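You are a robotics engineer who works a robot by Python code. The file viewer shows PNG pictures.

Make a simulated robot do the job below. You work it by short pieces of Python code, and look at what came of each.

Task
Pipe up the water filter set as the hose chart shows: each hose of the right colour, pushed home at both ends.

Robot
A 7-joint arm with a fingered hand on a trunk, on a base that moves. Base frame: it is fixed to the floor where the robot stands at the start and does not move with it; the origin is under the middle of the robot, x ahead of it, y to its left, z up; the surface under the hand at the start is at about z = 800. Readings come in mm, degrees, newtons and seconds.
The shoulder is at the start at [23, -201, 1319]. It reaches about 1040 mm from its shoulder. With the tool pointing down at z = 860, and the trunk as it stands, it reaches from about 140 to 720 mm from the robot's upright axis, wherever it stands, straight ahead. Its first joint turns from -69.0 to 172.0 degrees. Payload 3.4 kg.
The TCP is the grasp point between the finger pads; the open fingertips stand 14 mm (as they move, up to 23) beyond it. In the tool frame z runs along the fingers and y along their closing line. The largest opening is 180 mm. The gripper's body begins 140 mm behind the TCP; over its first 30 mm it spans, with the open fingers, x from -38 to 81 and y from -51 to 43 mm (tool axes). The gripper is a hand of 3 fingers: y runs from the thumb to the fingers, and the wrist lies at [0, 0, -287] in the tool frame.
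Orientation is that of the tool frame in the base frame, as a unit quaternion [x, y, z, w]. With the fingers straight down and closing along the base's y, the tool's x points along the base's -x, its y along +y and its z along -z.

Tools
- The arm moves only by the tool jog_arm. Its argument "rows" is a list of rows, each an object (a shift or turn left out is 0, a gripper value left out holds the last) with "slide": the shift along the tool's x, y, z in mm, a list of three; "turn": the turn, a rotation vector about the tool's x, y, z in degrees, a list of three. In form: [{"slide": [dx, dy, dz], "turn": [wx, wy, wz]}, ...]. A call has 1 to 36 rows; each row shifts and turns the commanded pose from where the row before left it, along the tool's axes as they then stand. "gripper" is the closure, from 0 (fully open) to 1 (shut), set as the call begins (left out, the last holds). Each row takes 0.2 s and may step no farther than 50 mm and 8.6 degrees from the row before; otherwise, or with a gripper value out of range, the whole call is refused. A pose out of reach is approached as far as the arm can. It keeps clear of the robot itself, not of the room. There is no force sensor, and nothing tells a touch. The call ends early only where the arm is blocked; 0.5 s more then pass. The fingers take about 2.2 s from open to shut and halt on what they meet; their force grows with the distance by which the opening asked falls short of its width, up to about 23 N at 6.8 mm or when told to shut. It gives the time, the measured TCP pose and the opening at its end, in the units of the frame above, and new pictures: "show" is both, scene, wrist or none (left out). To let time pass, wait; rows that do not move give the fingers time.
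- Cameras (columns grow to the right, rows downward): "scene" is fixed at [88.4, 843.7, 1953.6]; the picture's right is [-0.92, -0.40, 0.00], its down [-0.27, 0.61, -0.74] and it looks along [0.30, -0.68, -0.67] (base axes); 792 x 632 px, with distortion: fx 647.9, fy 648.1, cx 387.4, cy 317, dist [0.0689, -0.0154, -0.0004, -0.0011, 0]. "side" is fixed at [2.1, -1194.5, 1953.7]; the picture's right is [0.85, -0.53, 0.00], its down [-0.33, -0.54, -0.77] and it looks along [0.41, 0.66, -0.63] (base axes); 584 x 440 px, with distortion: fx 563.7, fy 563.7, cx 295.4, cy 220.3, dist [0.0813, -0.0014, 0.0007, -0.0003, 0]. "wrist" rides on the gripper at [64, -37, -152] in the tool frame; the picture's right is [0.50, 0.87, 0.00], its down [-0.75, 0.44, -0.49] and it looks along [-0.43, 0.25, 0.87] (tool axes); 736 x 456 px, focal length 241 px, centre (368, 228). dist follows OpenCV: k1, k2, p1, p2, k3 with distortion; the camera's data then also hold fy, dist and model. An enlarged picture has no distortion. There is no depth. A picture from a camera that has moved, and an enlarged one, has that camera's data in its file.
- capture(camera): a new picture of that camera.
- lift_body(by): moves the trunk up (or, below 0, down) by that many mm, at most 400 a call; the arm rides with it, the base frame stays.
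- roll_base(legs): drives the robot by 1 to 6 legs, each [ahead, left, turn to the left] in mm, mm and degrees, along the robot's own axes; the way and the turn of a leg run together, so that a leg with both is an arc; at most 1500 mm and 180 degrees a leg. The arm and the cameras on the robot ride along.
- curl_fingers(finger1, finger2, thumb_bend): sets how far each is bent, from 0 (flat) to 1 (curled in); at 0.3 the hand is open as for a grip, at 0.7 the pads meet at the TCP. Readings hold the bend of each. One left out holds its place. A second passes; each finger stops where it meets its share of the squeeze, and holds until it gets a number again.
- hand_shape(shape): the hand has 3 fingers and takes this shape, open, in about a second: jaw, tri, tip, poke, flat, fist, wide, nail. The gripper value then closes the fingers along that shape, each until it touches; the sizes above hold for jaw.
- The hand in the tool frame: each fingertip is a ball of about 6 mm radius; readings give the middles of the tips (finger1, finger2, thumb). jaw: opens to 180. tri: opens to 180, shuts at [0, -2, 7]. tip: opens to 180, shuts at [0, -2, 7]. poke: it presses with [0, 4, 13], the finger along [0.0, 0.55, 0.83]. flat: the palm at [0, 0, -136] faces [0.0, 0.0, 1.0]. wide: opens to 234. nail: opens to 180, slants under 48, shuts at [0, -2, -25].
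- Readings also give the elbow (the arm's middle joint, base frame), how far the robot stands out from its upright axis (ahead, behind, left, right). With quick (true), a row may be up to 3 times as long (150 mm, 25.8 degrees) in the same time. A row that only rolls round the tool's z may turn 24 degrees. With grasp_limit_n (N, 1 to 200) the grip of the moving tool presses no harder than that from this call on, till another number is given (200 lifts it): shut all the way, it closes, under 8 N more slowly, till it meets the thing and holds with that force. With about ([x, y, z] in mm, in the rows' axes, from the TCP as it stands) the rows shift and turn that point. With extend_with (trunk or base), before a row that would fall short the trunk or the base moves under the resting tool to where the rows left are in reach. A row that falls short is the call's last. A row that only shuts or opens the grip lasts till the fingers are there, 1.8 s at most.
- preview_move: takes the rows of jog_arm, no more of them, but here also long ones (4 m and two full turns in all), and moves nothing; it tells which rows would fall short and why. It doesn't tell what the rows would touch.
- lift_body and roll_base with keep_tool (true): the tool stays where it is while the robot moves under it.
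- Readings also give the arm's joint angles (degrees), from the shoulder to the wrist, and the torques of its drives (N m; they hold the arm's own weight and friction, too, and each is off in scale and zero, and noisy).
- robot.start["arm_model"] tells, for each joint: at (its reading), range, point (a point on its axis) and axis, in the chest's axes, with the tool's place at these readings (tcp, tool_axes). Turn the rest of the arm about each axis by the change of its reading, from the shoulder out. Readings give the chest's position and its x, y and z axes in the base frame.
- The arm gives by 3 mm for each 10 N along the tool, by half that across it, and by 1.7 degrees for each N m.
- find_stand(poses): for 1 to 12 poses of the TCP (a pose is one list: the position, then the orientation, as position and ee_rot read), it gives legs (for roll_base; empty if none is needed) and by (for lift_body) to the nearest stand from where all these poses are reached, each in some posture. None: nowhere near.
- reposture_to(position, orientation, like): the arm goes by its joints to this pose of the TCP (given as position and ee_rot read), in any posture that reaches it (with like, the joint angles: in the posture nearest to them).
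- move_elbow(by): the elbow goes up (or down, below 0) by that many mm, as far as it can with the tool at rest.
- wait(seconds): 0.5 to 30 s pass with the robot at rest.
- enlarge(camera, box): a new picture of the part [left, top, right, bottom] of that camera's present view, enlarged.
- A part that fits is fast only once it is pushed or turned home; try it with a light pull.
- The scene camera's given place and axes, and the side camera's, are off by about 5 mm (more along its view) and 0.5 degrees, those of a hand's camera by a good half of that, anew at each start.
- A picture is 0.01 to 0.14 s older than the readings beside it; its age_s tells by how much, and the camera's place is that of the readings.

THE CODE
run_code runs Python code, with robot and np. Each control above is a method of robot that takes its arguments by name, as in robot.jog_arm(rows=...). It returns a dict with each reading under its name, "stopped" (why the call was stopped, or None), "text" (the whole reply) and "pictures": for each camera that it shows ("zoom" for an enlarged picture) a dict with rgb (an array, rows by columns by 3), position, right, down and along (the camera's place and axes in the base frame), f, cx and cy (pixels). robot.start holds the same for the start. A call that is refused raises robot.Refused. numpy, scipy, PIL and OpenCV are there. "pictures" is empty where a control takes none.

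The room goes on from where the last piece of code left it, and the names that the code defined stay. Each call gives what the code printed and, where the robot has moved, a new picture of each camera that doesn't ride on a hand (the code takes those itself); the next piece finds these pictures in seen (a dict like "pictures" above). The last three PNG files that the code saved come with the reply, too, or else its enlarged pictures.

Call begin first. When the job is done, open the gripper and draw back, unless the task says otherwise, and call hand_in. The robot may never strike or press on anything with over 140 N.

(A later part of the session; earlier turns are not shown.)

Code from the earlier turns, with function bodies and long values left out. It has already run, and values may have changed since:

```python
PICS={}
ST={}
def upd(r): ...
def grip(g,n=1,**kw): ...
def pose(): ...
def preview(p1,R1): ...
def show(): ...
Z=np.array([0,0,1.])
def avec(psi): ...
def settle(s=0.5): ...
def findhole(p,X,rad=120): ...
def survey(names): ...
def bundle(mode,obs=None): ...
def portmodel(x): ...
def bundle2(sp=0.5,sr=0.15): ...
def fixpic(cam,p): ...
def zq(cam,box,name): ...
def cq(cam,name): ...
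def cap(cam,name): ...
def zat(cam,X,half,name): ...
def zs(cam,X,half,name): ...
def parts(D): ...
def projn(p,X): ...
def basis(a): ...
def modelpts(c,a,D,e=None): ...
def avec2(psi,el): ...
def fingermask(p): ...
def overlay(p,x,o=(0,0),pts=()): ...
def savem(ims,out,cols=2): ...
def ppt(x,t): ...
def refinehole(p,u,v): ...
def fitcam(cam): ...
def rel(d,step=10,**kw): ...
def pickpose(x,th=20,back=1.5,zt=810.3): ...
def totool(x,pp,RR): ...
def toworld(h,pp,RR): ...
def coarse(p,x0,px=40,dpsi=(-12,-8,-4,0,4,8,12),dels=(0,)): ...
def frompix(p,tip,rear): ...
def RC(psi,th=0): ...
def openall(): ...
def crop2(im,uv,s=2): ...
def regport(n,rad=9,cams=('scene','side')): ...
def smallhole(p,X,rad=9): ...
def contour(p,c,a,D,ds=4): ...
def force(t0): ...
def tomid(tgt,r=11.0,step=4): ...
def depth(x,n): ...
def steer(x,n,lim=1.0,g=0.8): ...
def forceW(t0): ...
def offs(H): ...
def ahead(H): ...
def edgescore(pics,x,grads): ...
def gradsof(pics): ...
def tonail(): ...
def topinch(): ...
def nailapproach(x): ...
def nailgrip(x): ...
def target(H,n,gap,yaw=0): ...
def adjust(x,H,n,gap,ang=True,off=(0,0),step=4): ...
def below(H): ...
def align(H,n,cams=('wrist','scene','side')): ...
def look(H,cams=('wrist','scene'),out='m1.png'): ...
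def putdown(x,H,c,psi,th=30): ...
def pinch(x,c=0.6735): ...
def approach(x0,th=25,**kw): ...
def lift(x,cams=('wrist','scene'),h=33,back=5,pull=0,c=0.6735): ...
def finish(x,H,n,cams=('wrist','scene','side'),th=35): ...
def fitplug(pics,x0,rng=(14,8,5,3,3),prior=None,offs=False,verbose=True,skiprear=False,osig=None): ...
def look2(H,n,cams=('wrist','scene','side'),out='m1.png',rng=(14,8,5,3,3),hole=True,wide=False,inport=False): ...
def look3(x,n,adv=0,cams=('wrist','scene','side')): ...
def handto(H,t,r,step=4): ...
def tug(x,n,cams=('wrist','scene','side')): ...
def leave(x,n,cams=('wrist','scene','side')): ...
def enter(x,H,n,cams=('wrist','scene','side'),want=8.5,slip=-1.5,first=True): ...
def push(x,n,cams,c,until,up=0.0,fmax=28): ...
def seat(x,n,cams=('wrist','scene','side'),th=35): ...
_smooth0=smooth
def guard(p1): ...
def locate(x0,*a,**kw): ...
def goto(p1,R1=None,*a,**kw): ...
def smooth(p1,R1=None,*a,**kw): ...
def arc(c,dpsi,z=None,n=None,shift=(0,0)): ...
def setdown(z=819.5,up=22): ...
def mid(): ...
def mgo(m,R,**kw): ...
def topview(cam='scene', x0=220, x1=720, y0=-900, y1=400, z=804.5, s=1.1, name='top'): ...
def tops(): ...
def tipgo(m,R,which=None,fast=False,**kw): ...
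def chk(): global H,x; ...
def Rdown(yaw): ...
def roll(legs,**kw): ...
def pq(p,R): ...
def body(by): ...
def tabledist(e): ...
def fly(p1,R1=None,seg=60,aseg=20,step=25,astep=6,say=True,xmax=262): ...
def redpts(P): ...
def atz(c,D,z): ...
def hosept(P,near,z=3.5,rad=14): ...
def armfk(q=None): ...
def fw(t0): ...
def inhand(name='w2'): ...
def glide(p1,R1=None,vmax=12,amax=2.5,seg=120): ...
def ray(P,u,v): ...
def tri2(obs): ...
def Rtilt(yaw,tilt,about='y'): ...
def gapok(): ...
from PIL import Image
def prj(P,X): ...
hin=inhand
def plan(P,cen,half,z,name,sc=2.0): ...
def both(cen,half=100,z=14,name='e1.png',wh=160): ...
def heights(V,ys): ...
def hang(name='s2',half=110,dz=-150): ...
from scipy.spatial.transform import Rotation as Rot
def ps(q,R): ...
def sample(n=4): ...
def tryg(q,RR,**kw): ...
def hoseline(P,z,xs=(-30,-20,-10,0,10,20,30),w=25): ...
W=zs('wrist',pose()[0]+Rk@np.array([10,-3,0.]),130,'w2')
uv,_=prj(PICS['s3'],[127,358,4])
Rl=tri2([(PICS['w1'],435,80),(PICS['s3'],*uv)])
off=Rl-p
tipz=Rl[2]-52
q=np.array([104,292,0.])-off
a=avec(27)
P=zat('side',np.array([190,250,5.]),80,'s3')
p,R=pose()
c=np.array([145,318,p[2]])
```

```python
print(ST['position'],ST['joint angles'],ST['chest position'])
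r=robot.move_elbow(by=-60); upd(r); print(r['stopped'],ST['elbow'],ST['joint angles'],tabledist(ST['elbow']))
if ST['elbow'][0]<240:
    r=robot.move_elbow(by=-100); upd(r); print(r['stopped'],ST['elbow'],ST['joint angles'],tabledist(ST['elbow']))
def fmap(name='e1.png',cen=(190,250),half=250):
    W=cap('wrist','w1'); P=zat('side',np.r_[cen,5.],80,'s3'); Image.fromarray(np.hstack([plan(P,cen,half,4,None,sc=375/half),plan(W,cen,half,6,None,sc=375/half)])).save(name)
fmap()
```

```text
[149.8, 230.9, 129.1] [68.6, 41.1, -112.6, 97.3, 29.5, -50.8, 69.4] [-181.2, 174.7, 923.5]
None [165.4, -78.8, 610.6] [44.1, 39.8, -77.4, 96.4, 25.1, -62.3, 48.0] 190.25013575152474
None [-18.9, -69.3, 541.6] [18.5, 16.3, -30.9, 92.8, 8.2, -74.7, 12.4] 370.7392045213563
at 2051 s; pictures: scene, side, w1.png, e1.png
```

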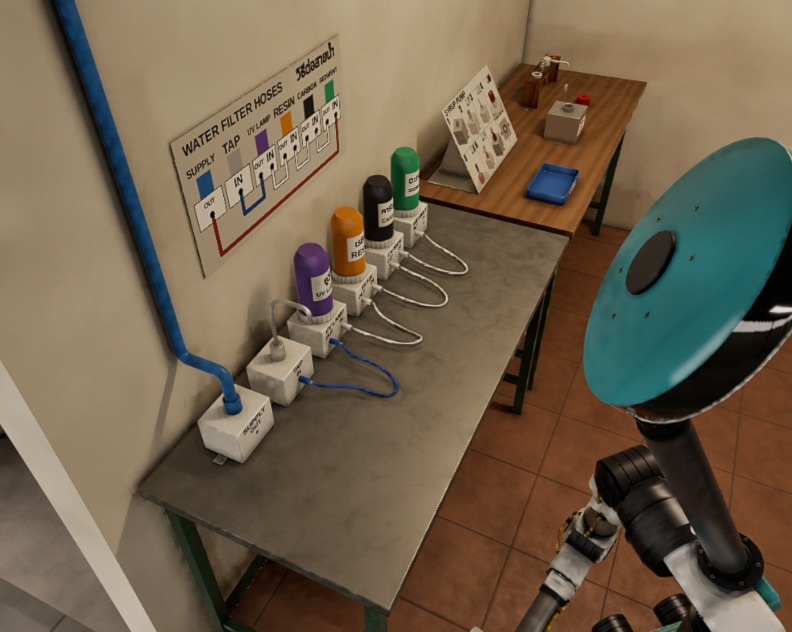

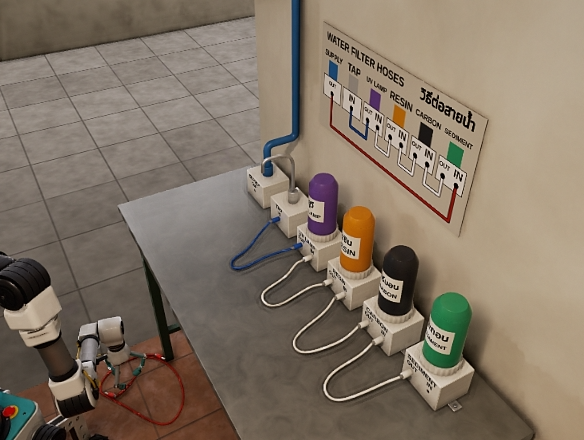

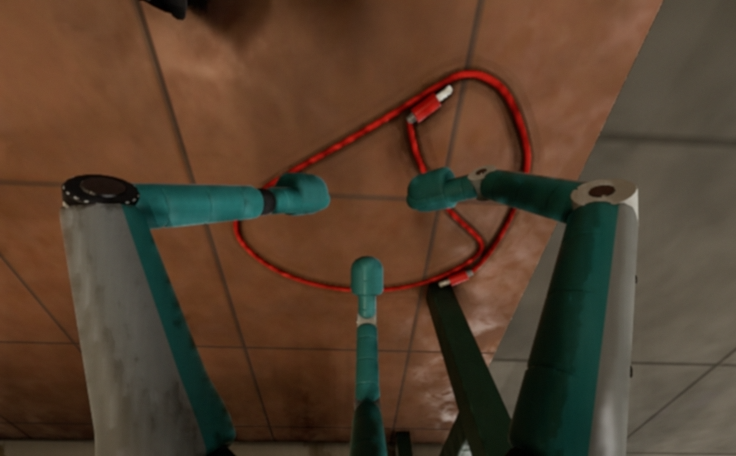

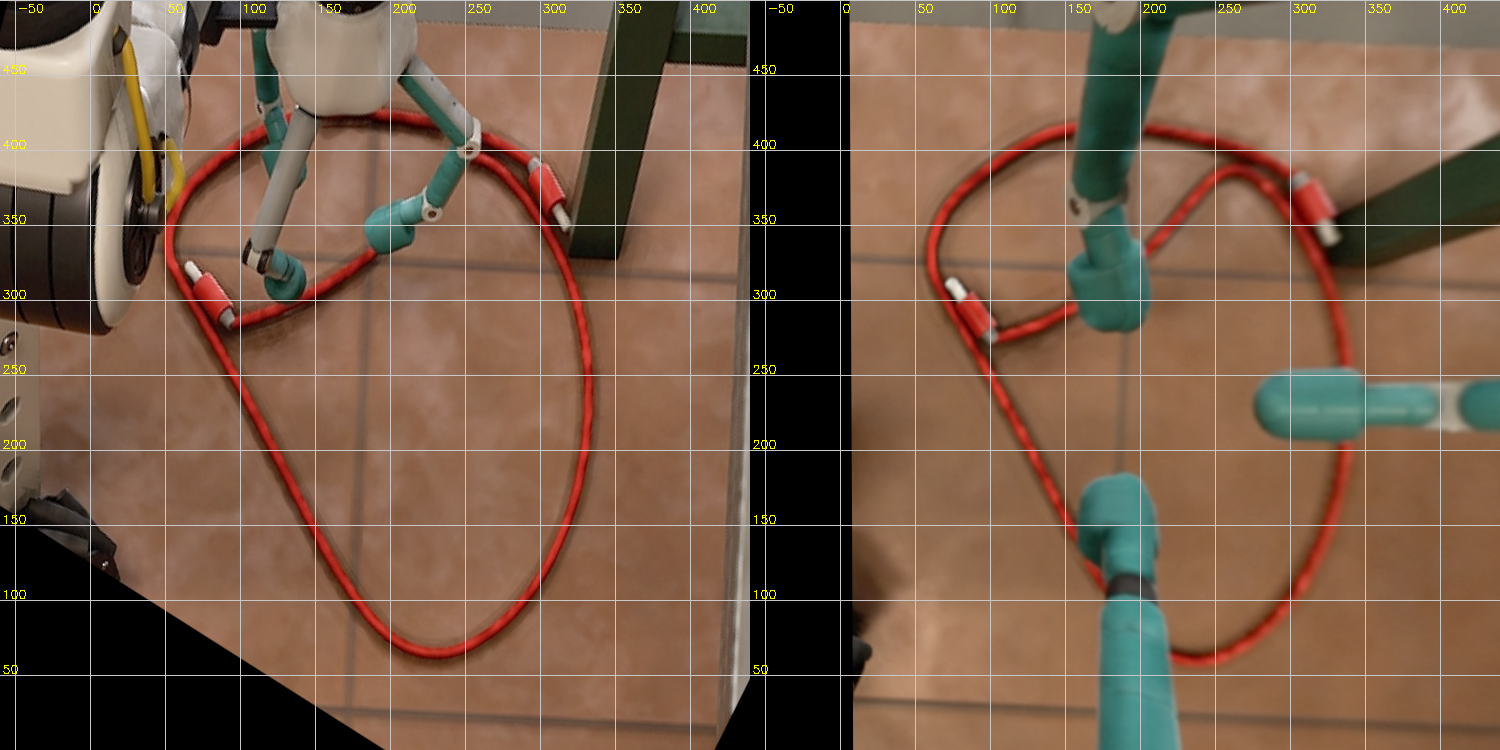

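```python
def eguard():
    if ST['elbow'][0]>120:
        r=robot.move_elbow(by=-150); upd(r); print('elbow ->',ST['elbow'])
Rk=Rdown(119); grip(0.84,grasp_limit_n=8)
glide([132,203,70],Rk,vmax=12,seg=40); eguard(); glide([132,203,12],Rk,vmax=10,seg=40); settle(0.5); eguard()
W=zs('wrist',pose()[0]+Rk@np.array([20,-3,0.]),150,'w2'); k=hoseline(W,3.5)
```

```text
[134. 203.  70.] elbow [-73. -41. 537.] 418 [ 15.   8. -22.  82.   1. -65.  34.] gap 28.2
[131. 204.  13.] elbow [-55. -14. 533.] 407 [ 20.   6. -23.  66.   2. -55.  34.] gap 28.2
hose y0 -5.2 slope 1 [-6.  -5.7 -5.6 -5.1 -4.5 -4.9 -4.9]
at 2060 s; pictures: scene, side, w2.png
```

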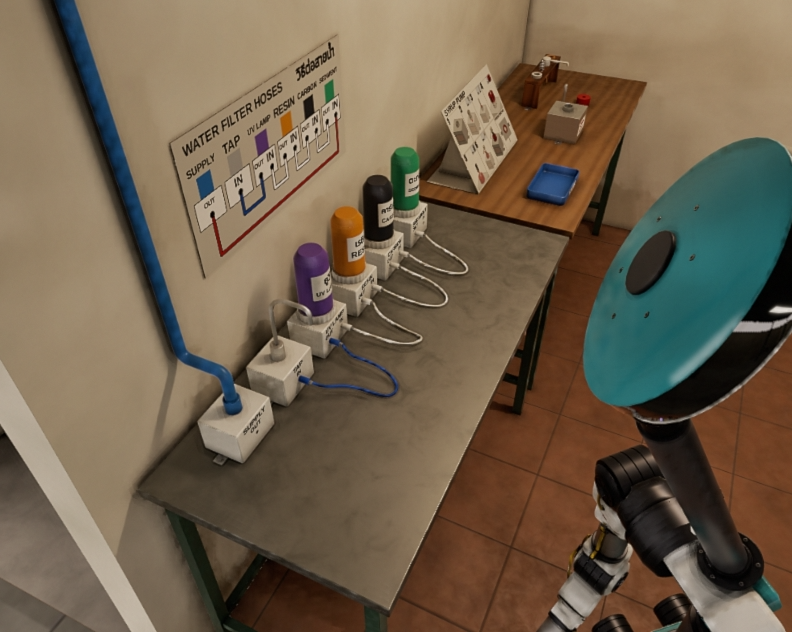

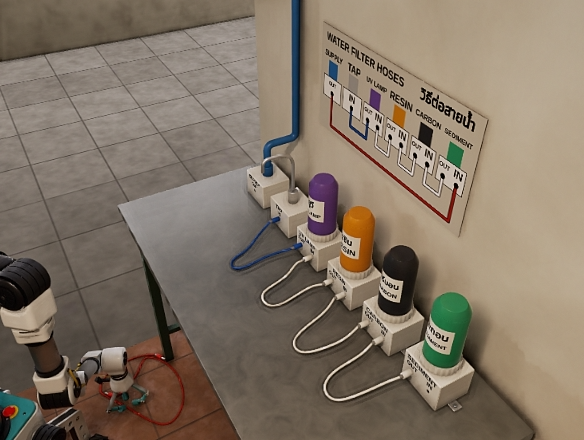

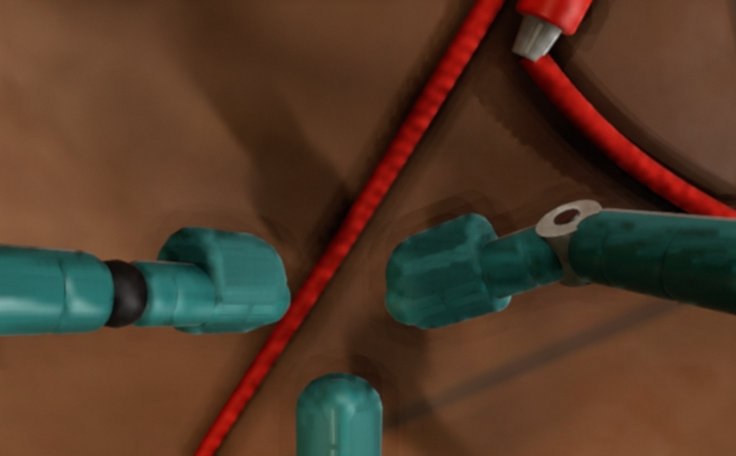

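```python
p,R=pose(); t0=np.array(ST['joint torques']); q=p+R@np.array([0,k[1]+4.0,0])
_smooth0(np.r_[q[:2],-14.],Rk,vmax=5); _smooth0(np.r_[q[:2],-19.],Rk,vmax=1.5); settle(0.5); print(ST['position'],fw(t0))
grip(1.0,grasp_limit_n=5); settle(1.5); print(ST['finger_gap'])
rel([0,0,16],step=4); print(ST['finger_gap']); grip(1.0,grasp_limit_n=8); rel([0,0,40],step=8); settle(0.5); hin('w0'); cap('wrist','w1')
```

```text
[129.7, 202.9, -18.4] [  5.    3.5 -15.3]
5.1
3.7
gap 3.0 ymid -5.8 hose y at z=-26: [-9.36, -9.38, None, -9.43, -9.22] [[3.7, 2.1, -24.3], [-2.7, 0.6, -23.4], [0.5, -13.0, -24.5]]
at 2070 s; pictures: scene, side, w0.png, w1.png
```

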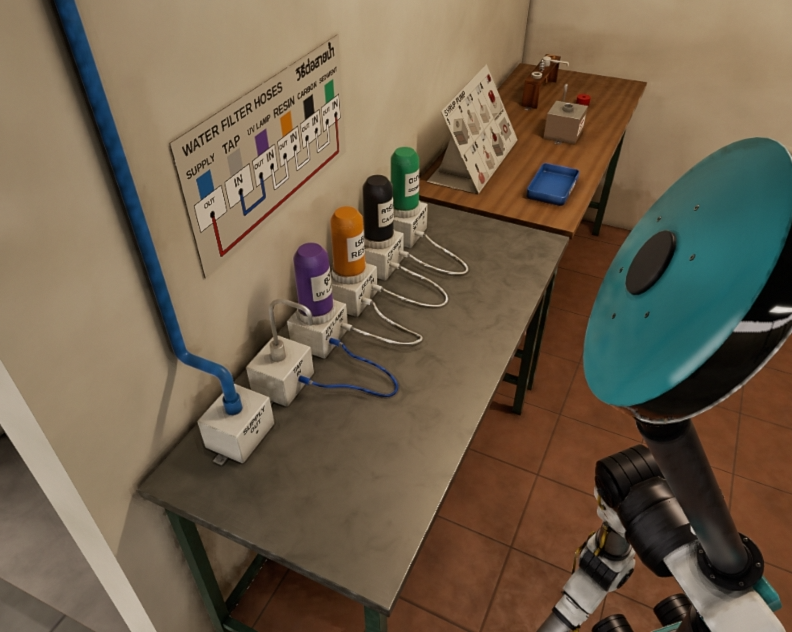

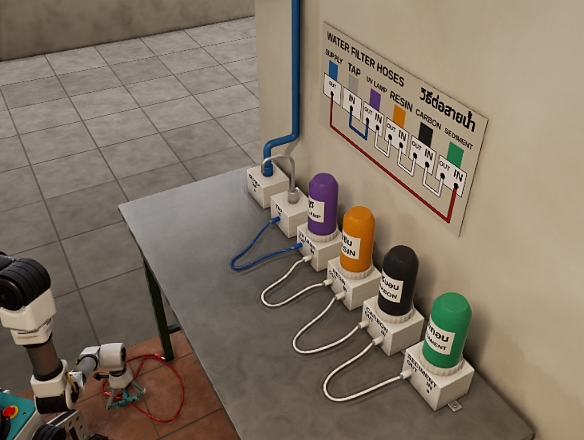

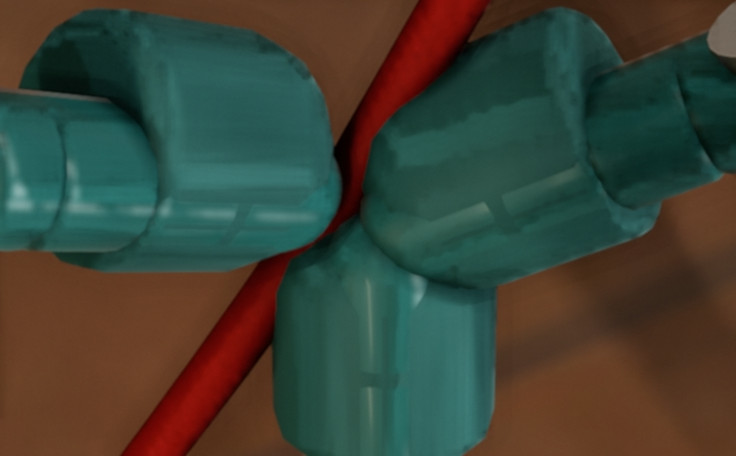

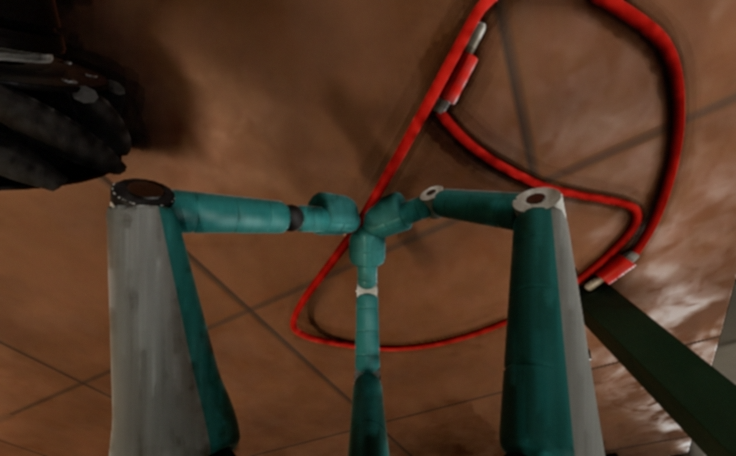

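```python
p,R=pose(); q=p+R@np.array([10,62,0]); _smooth0(q,Rdown(122),vmax=12); print(ST['finger_gap'])
_smooth0(np.r_[q[:2],-8.],Rdown(122),vmax=10); print(ST['finger_gap'],ST['position'])
grip(0.82,grasp_limit_n=8); settle(0.5); cap('wrist','w2'); rel([0,0,30],step=6); rel([0,0,50],step=15); eguard(); settle(0.5)
fmap(cen=(140,280),half=150)
```

```text
3.0
3.0 [180.9, 241.9, -6.7]
at 2079 s; pictures: scene, side, w2.png, w1.png, e1.png
```

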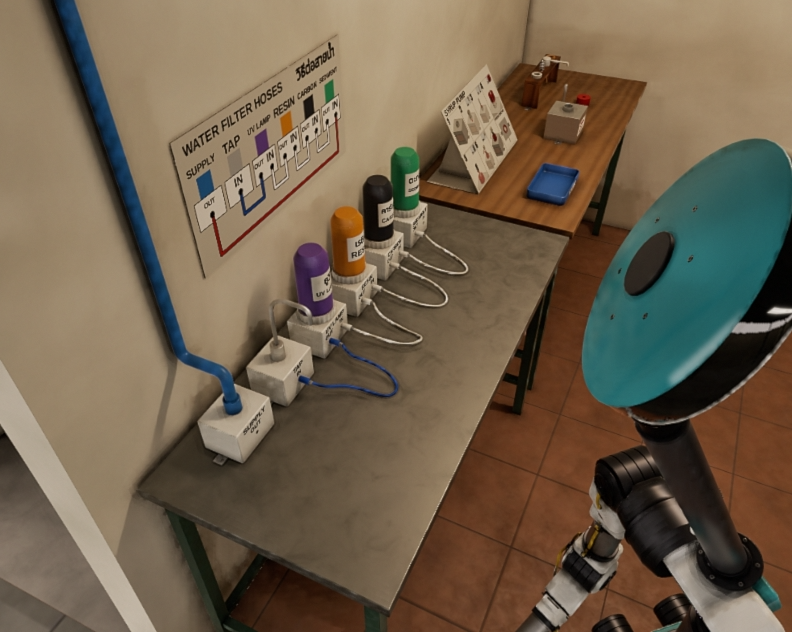

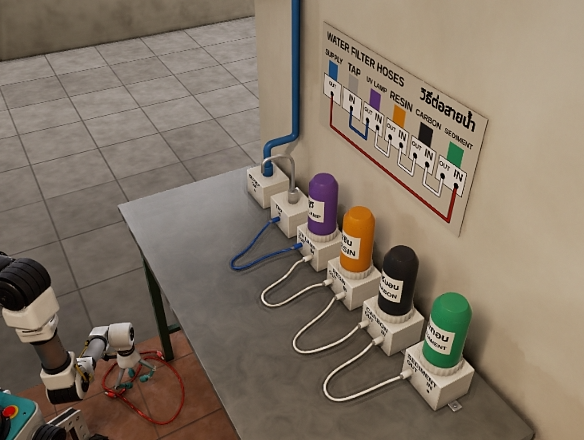

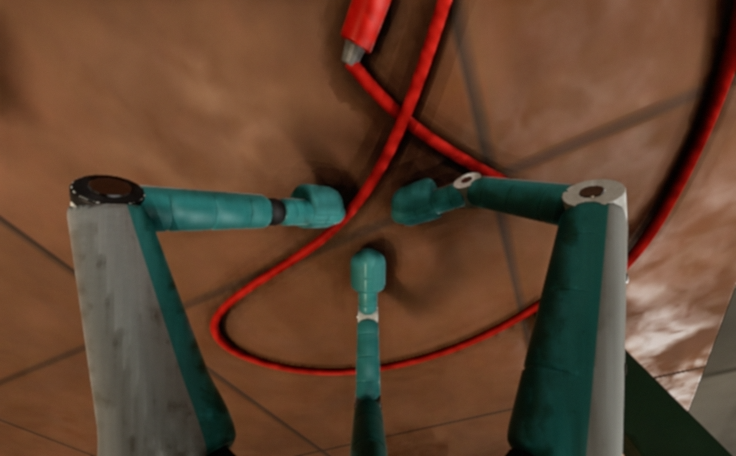

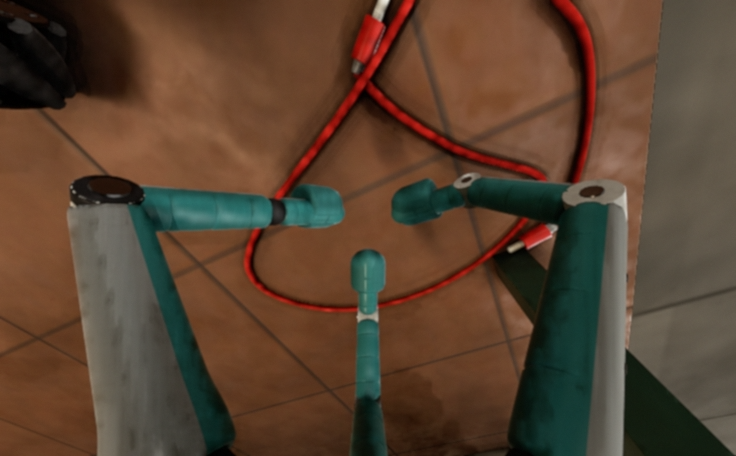

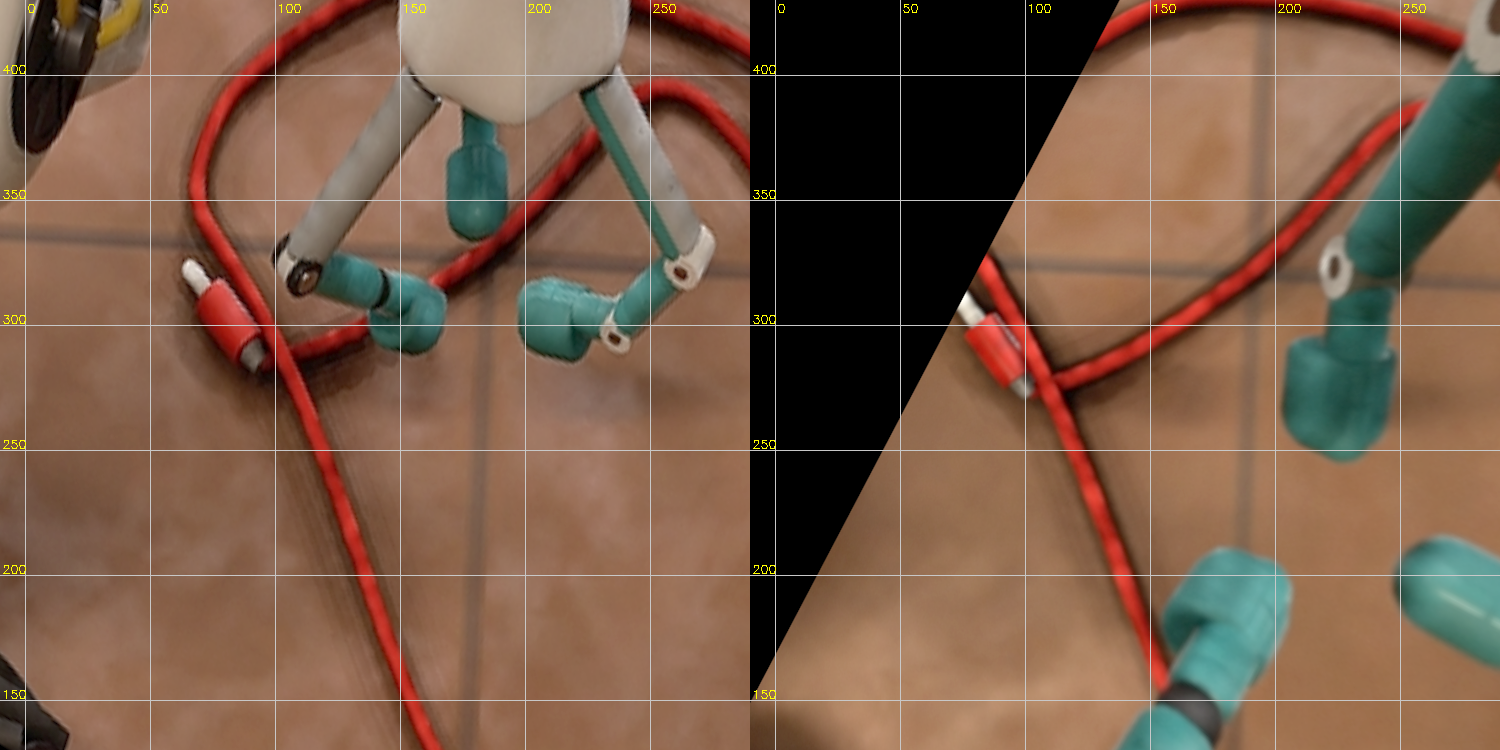

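```python
Rk=Rdown(110); V=[dict(zat('wrist',np.array([125,235,12.]),110,'w1'))]
glide([70,215,70],Rk,vmax=14,seg=60); eguard(); settle(0.5); grip(0.86,grasp_limit_n=8)
V.append(dict(zat('wrist',np.array([125,235,12.]),110,'w1')))
Image.fromarray(np.hstack([plan(v,(125,235),100,12,None,sc=3.5) for v in V])).save('e1.png')
heights(V,range(265,170,-10))
glide([133,229,20],Rk,vmax=10,seg=60); eguard(); settle(0.5)
W=zs('wrist',pose()[0]+Rk@np.array([20,-3,0.]),150,'w2'); k=hoseline(W,12)
```

```text
[ 68. 214.  71.] elbow [-122.  -30.  542.] 458 [ 10.   1. -21.  83.  -7. -64.  44.] gap 33.0
265 [  3.5  16.  114.2]
255 None
245 None
235 None
225 None
215 [  0.2  12.  134. ]
205 [  0.1  11.  137.7]
195 [  0.1  10.  141.2]
185 [  0.   10.  144.8]
175 [  0.2   9.  148.5]
[133. 229.  20.] elbow [-59.  15. 528.] 414 [ 22.   2. -20.  66.  -1. -57.  41.] gap 26.0
hose y0 -4.5 slope -1 [-4.6 -3.8 -4.3 -4.4 -4.7 -4.7 -5.2]
at 2088 s; pictures: scene, side, e1.png, w2.png
```

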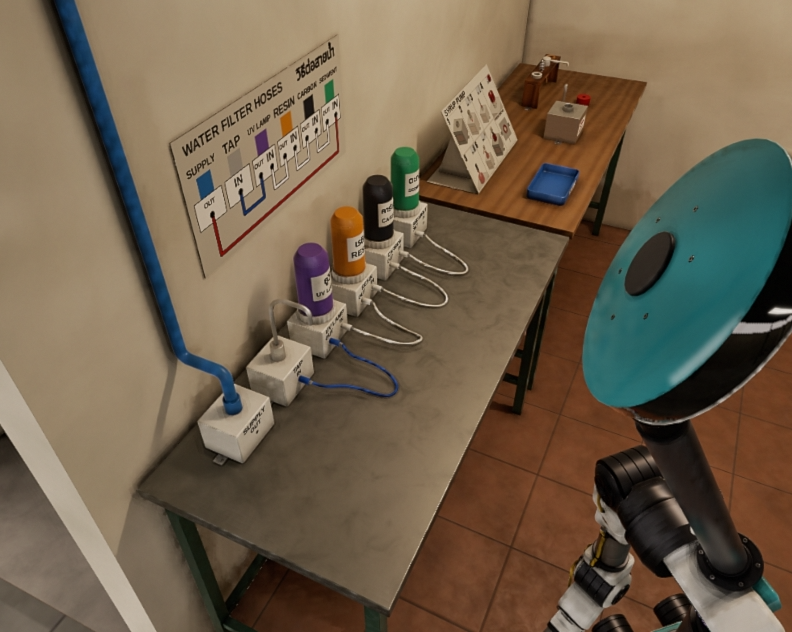

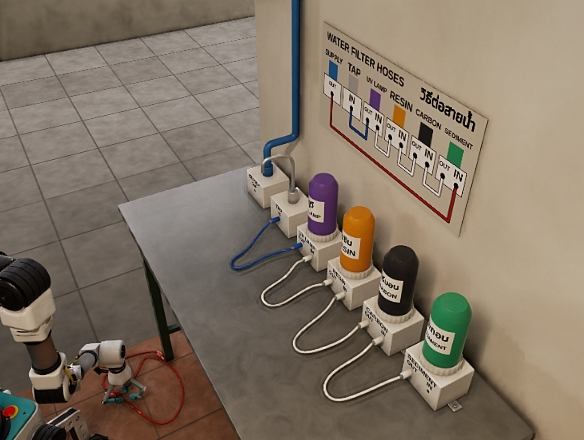

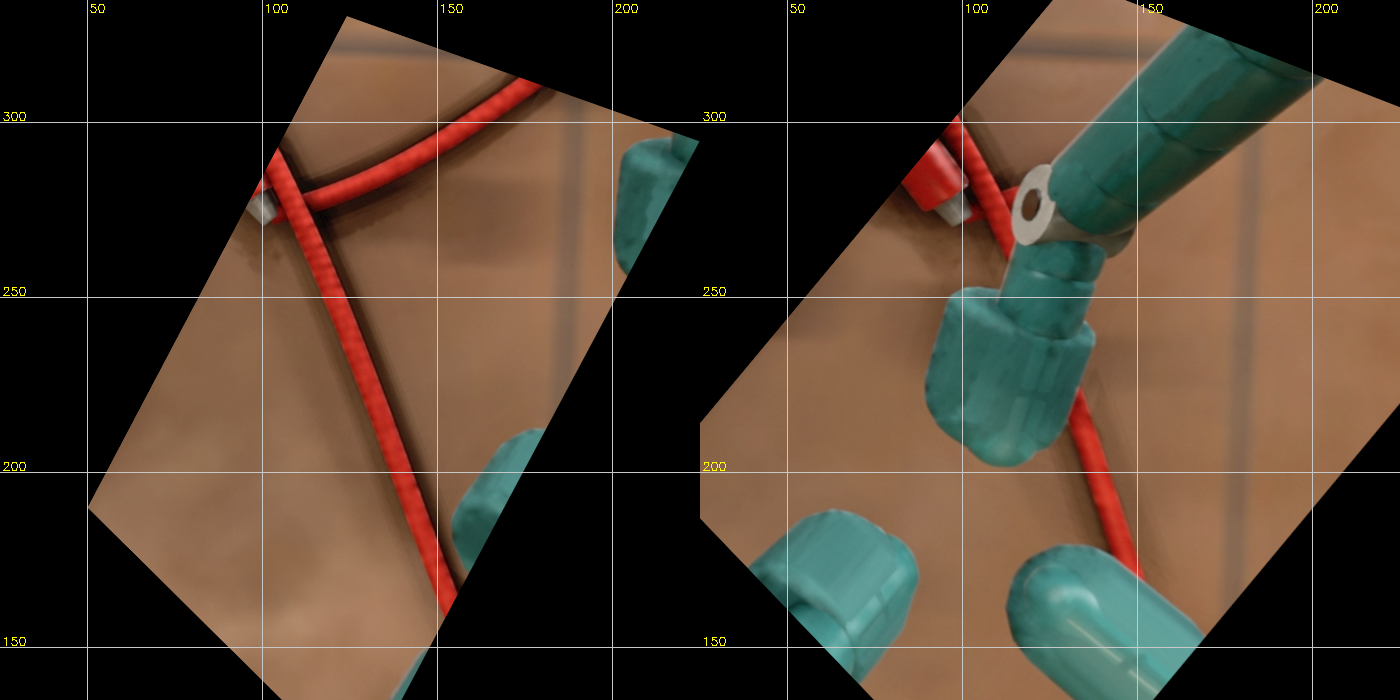

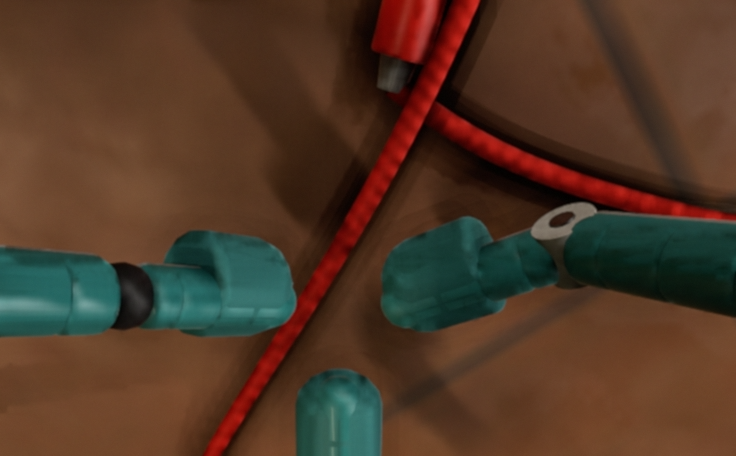

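```python
p,R=pose(); t0=np.array(ST['joint torques']); q=p+R@np.array([0,k[1]+3.5,0]); grip(0.885,grasp_limit_n=8); print(ST['finger_gap'])
_smooth0(np.r_[q[:2],-13.],Rk,vmax=5); _smooth0(np.r_[q[:2],-18.3],Rk,vmax=1.5); settle(0.5); print(ST['position'],fw(t0)); hin('w0'); A0=PICS['w0']['rgb']
grip(1.0,grasp_limit_n=7); settle(1.5); print(ST['position'],fw(t0)); hin('w0')
Image.fromarray((np.clip((np.vstack([A0,PICS['w0']['rgb']])/255.)**0.6*1.1,0,1)*255).astype('uint8')).save('e1.png')
```

```text
20.9
[132.2, 229.2, -17.2] [ 2.4  2.5 -9.1]
gap 20.7 ymid -4.1 hose y at z=-26: [-2.68, -2.57, -2.61, -2.78, -3.15] [[14.2, 8.1, -24.8], [-14.3, 8.4, -25.3], [0.7, -16.5, -24.7]]
[132.2, 229.3, -17.2] [ 2.3  1.9 -8.5]
gap 0.0 ymid -1.4 hose y at z=-26: [1.48, 1.1, 0.5, -0.46, -1.44] [[4.1, 3.0, -25.7], [-3.9, 1.9, -25.3], [-0.2, -5.3, -26.6]]
at 2096 s; pictures: scene, side, w0.png, e1.png
```

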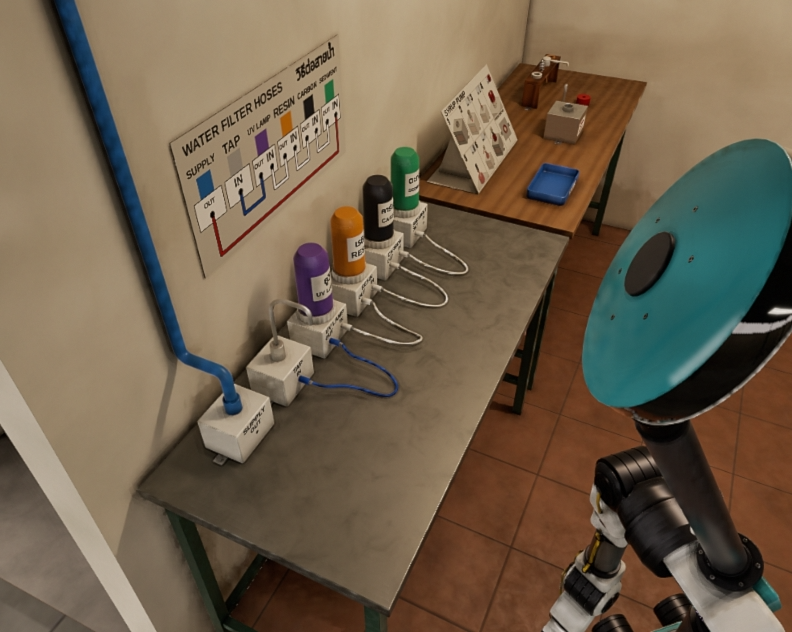

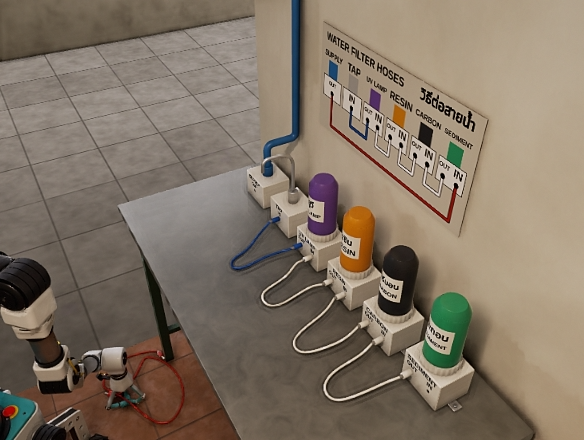

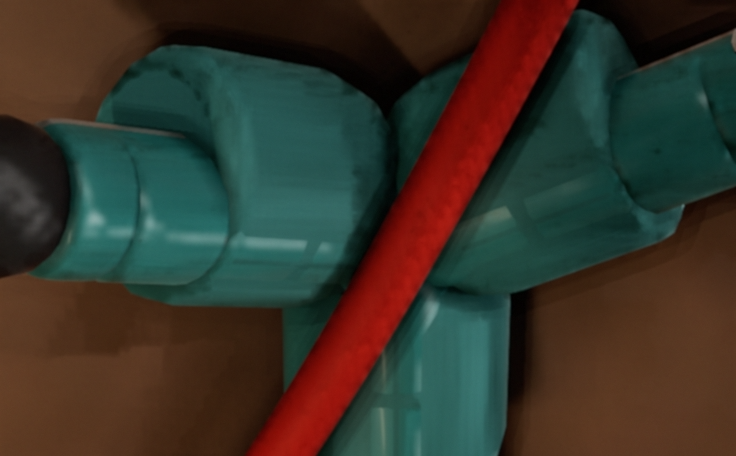

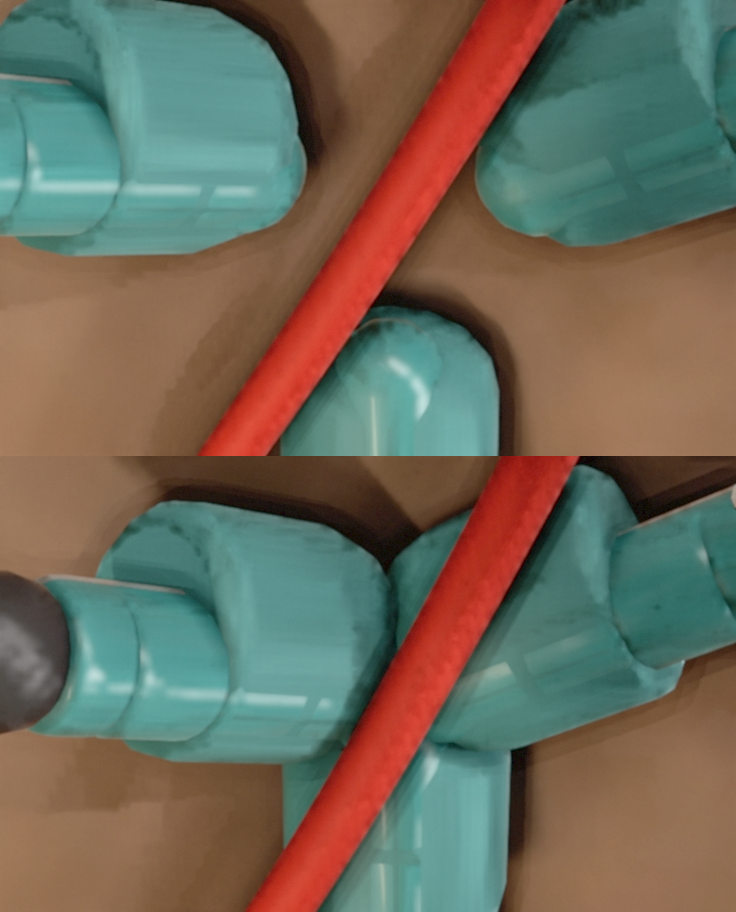

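```python
rel([0,0,8],step=4); grip(1.0,grasp_limit_n=18); print(ST['finger_gap'])
glide([135,235,100],Rdown(108),vmax=10,seg=45); eguard()
glide([125,235,220],Rdown(105),vmax=12,seg=45); eguard()
body(130); body(130); settle(0.5); cap('wrist','w1'); zs('side',np.array([150,250,250.]),110,'s3')
```

```text
0.0
[136. 235. 101.] elbow [-88. -16. 532.] 435 [ 16.   3. -18.  86.  -3. -71.  42.] gap 0.0
[125. 235. 221.] elbow [-120.  -35.  539.] 458 [ 10.   2. -18. 109.  -5. -90.  43.] gap 0.0
trunk [-161.0, 381.0] None [123.6, 235.8, 349.3] [-156.9, 4.6, 670.6]
trunk [-291.0, 251.0] None [124.3, 235.2, 479.0] [-173.1, 31.0, 804.9]
at 2114 s; pictures: scene, side, w1.png, s3.png
```

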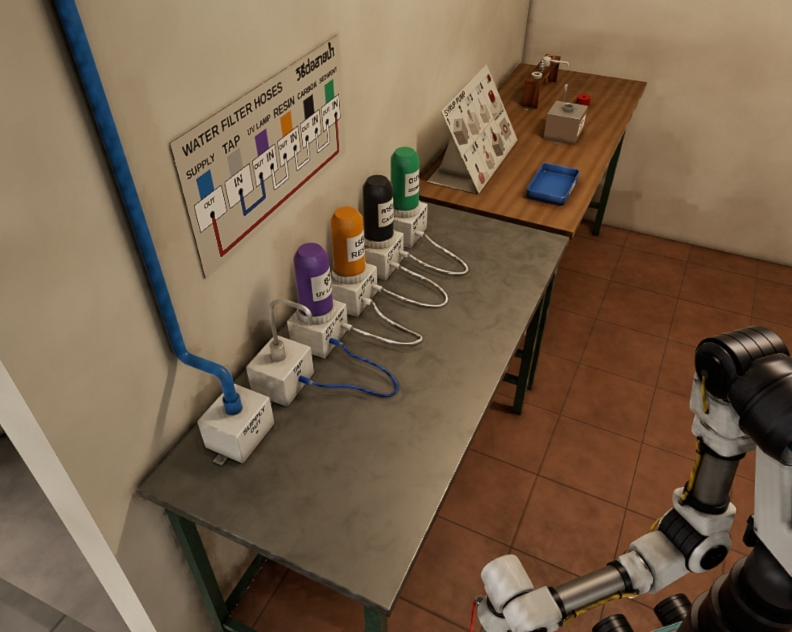

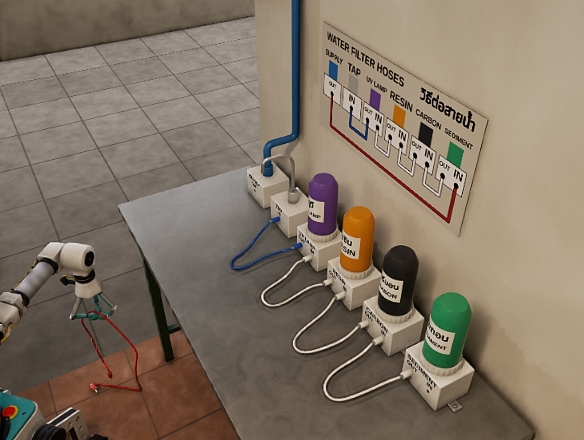

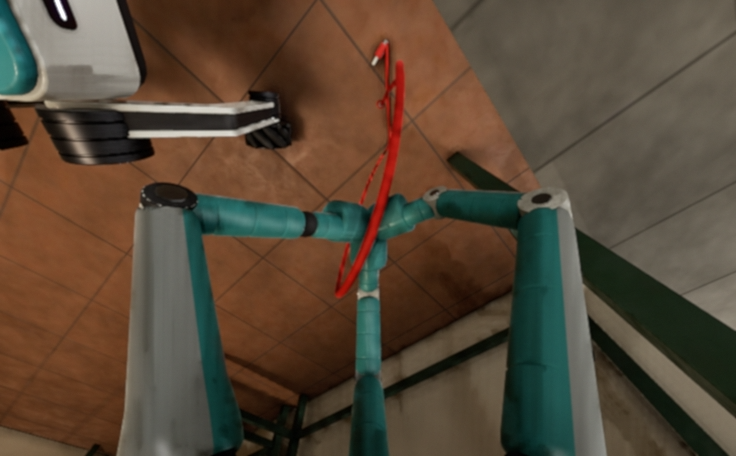

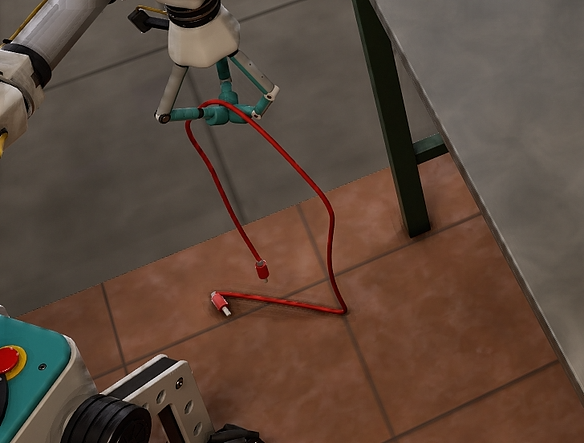

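```python
body(135)
glide([115,200,760],Rtilt(105,-5,'x'),vmax=14,seg=80); glide([115,120,880],Rtilt(102,-12,'x'),vmax=14,seg=80); settle(1.0)
cap('wrist','w1'); zs('side',np.array([120,120,500.]),130,'s3')
```

```text
trunk [-426.0, 116.0] None [125.6, 234.6, 614.2] [-165.9, 16.1, 944.0]
[116. 201. 760.] elbow [-201.    6.  942.] 501 [  -3.  -12.   -8.  114.  -16. -107.   27.] gap 0.0
Traceback (most recent call last):
  File "code221", line 2, in <module>
    glide([115,200,760],Rtilt(105,-5,'x'),vmax=14,seg=80); glide([115,120,880],Rtilt(102,-12,'x'),vmax=14,seg=80); settle(1.0)
                                                           ~~~~~^^^^^^^^^^^^^^^^^^^^^^^^^^^^^^^^^^^^^^^^^^^^^^^^^
  File "code165", line 4, in glide
    if 'every row' not in t: raise RuntimeError('NOT IN REACH '+t[:500])
                             ^^^^^^^^^^^^^^^^^^^^^^^^^^^^^^^^^^^^^^^^^^^
RuntimeError: NOT IN REACH would fall short: row 2 (row 2: joint 4, 6 at its end (1 is at the shoulder); short by 13.0 mm and 1.0 degrees; another posture of the arm reaches the last pose; with extend_with the robot looks for a place from which the rows are in reach)
fingertips at the last pose, as now bent (base frame): [[110.0, 123.0, 906.0], [112.0, 115.0, 906.0], [104.0, 117.0, 905.0]]
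at 2121 s; pictures: scene, side
```

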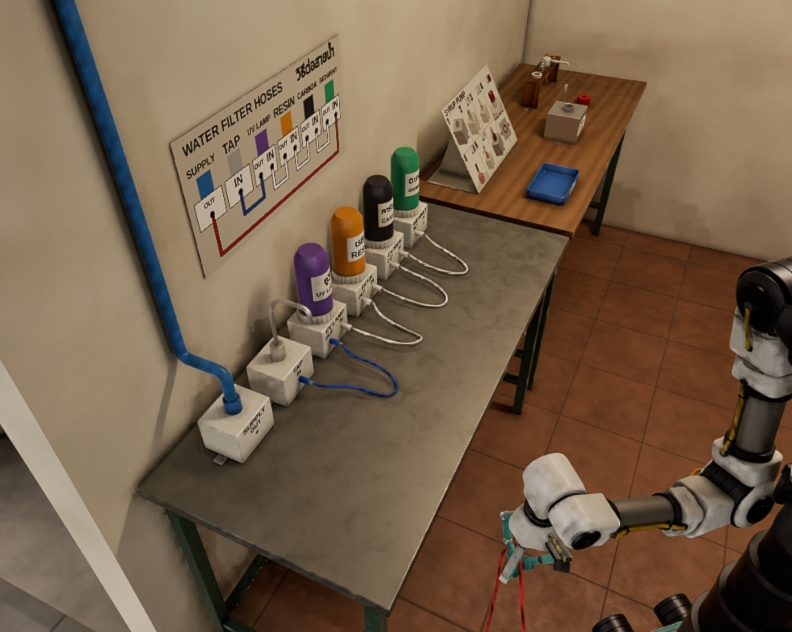

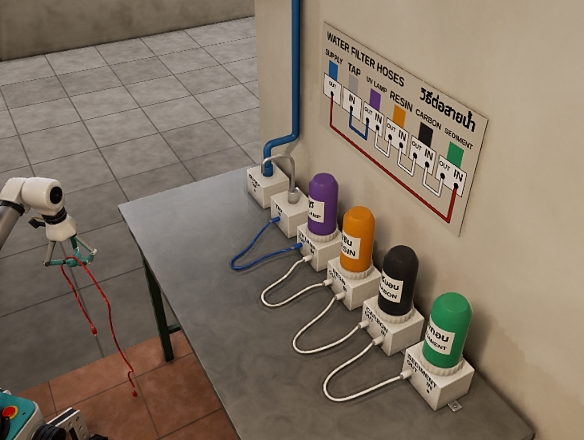

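```python
roll([[0,0,-40]],keep_tool=True); print('ptp',sample(2))
glide([150,120,850],Rtilt(100,-10,'x'),vmax=12,seg=150); settle(1.0)
cap('wrist','w1'); zs('side',np.array([140,120,450.]),130,'s3'); print(ST['stands out'])
```

```text
base [-302.1, 76.7, 37.1] stopped None tcp [115.9, 199.0, 759.5]
2126.0 [115.9, 199.3, 759.5] [-294.8, 77.7, 1319.1] [-302.1, 76.7, 37.2] -12.3 112.4
2126.5 [115.9, 199.3, 759.5] [-294.8, 77.7, 1319.1] [-302.1, 76.7, 37.2] -12.3 112.4
ptp 0.0
[149. 120. 851.] elbow [ 112. -251. 1119.] 354 [ 24.  58. -58. 139.  39. -95.  96.] gap 0.0
[444.0, 290.0, 252.0, 596.0]
at 2134 s; pictures: scene, side, w1.png, s3.png
```

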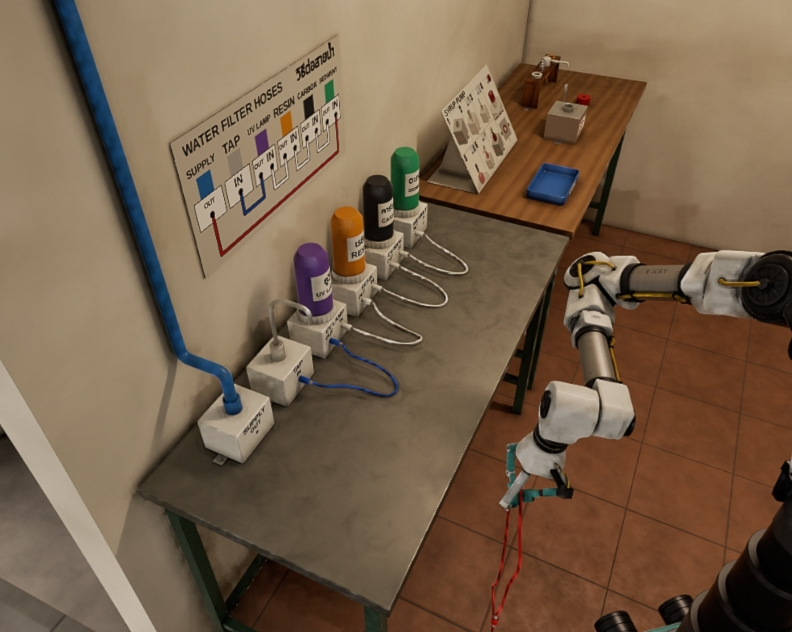

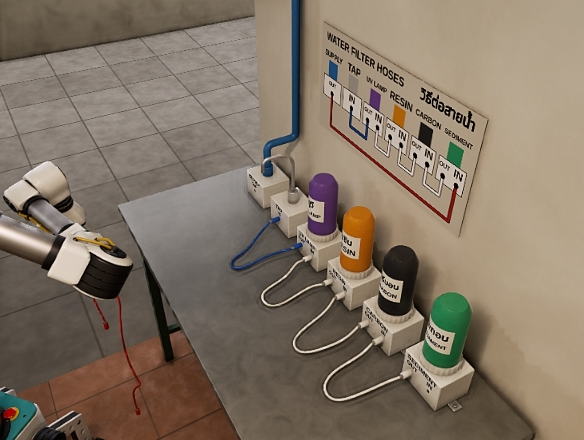

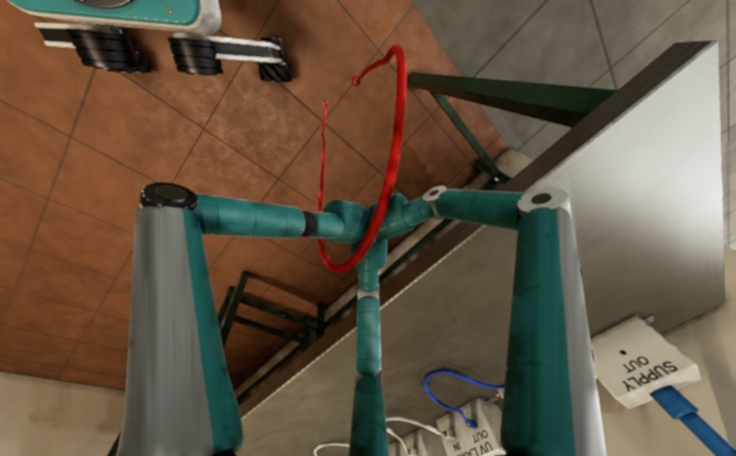

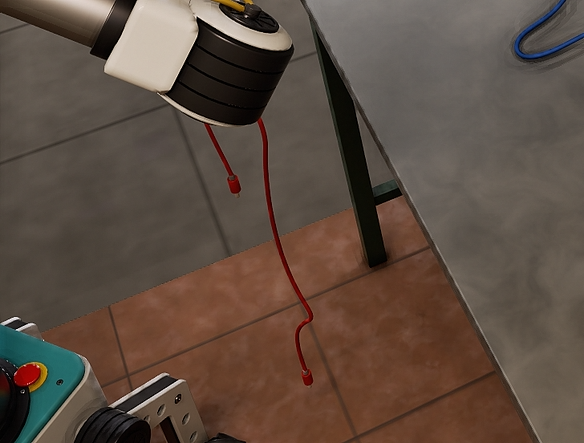

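```python
r=roll([[0,0,-37]],keep_tool=True); print(r['text'][:300]); print(ST['elbow'],ST['joint angles']); print('ptp',sample(2))
```

```text
base [-299.4, 77.0, 1.0] stopped None tcp [147.7, 122.1, 851.0]
t: 2139.9
position: [147.7, 122.1, 851.0]
ee_rot: [0.638, 0.766, 0.067, 0.055]
finger_gap: 0.0
shape: nail
bend: [0.75, 0.75, 0.5]
fingertips: [[4.1, 3.0, -25.7], [-4.1, 2.9, -26.1], [-0.2, -3.1, -26.8]]
joint angles: [44.0, 20.4, -75.7, 117.5, 38.9, -101.8, 74.1]
joint torques: [17.91, -0.22, 6.77,
[-14.5, -222.9, 1056.6] [44.0, 20.4, -75.7, 117.5, 38.9, -101.8, 74.1]
2140.6 [147.6, 122.1, 851.0] [-294.8, 73.0, 1318.5] [-299.4, 77.0, 1.0] 20.5 117.6
2141.1 [147.7, 122.0, 851.0] [-294.8, 72.9, 1318.5] [-299.4, 77.0, 1.0] 20.5 117.6
ptp 0.09999999999999432
at 2141 s; pictures: scene, side
```

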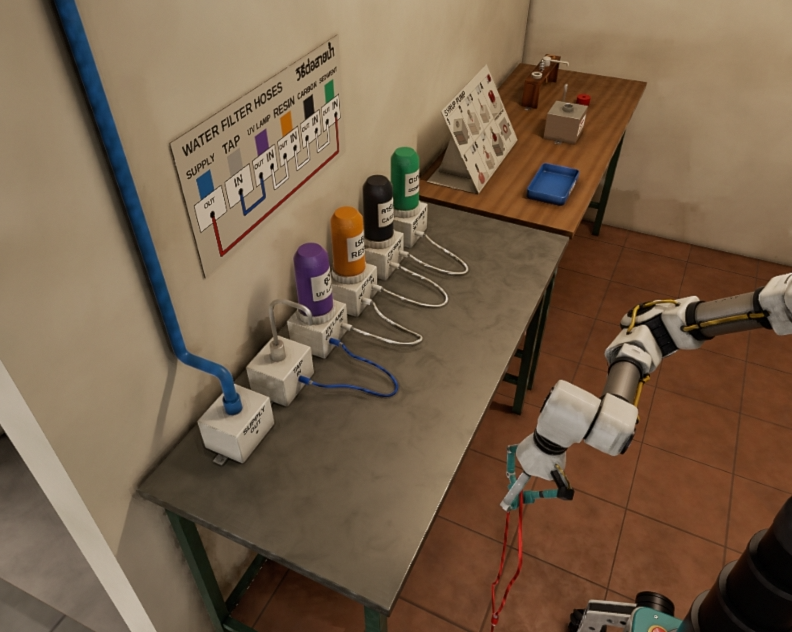

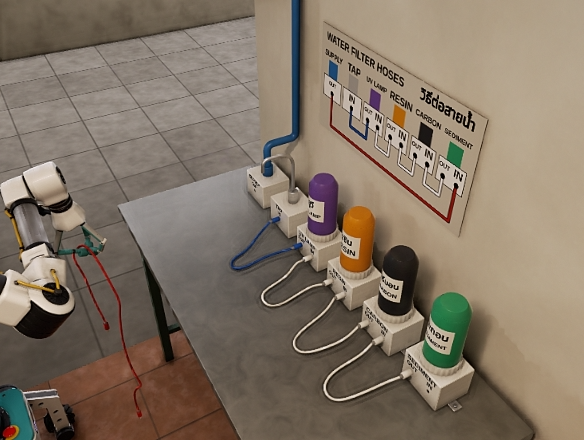

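```python
glide([130,-220,860],Rtilt(95,-6,'x'),vmax=15,seg=360); glide([110,-560,860],Rdown(90),vmax=15,seg=360)
roll([[-4,-215,0]],keep_tool=True); amp=sample(3); print('ptp',amp,ST['elbow'],ST['joint angles'])
cap('wrist','w1')
```

```text
[ 130. -221.  860.] elbow [-166. -471. 1188.] 574 [ 33.  68. -58. 131.  56. -82.  54.] gap 0.0
[ 111. -559.  860.] elbow [-232. -509. 1288.] 690 [ 29.  87. -51.  96.  84. -67.   9.] gap 0.0
base [-304.7, -140.5, 0.5] stopped None tcp [111.3, -560.5, 861.3]
2161.8 [111.7, -560.0, 861.5] [-297.8, -146.8, 1319.7] [-304.7, -140.6, 0.5] 80.2 122.3
2162.3 [111.6, -560.2, 861.4] [-297.8, -146.9, 1319.7] [-304.7, -140.5, 0.5] 80.3 122.3
2162.9 [111.6, -560.1, 861.4] [-297.8, -146.8, 1319.7] [-304.7, -140.5, 0.5] 80.3 122.3
ptp 0.09999999999999432 [-210.5, -713.9, 1252.7] [32.0, 80.3, -55.3, 122.3, 69.7, -75.1, 42.4]
at 2163 s; pictures: scene, side, w1.png
```

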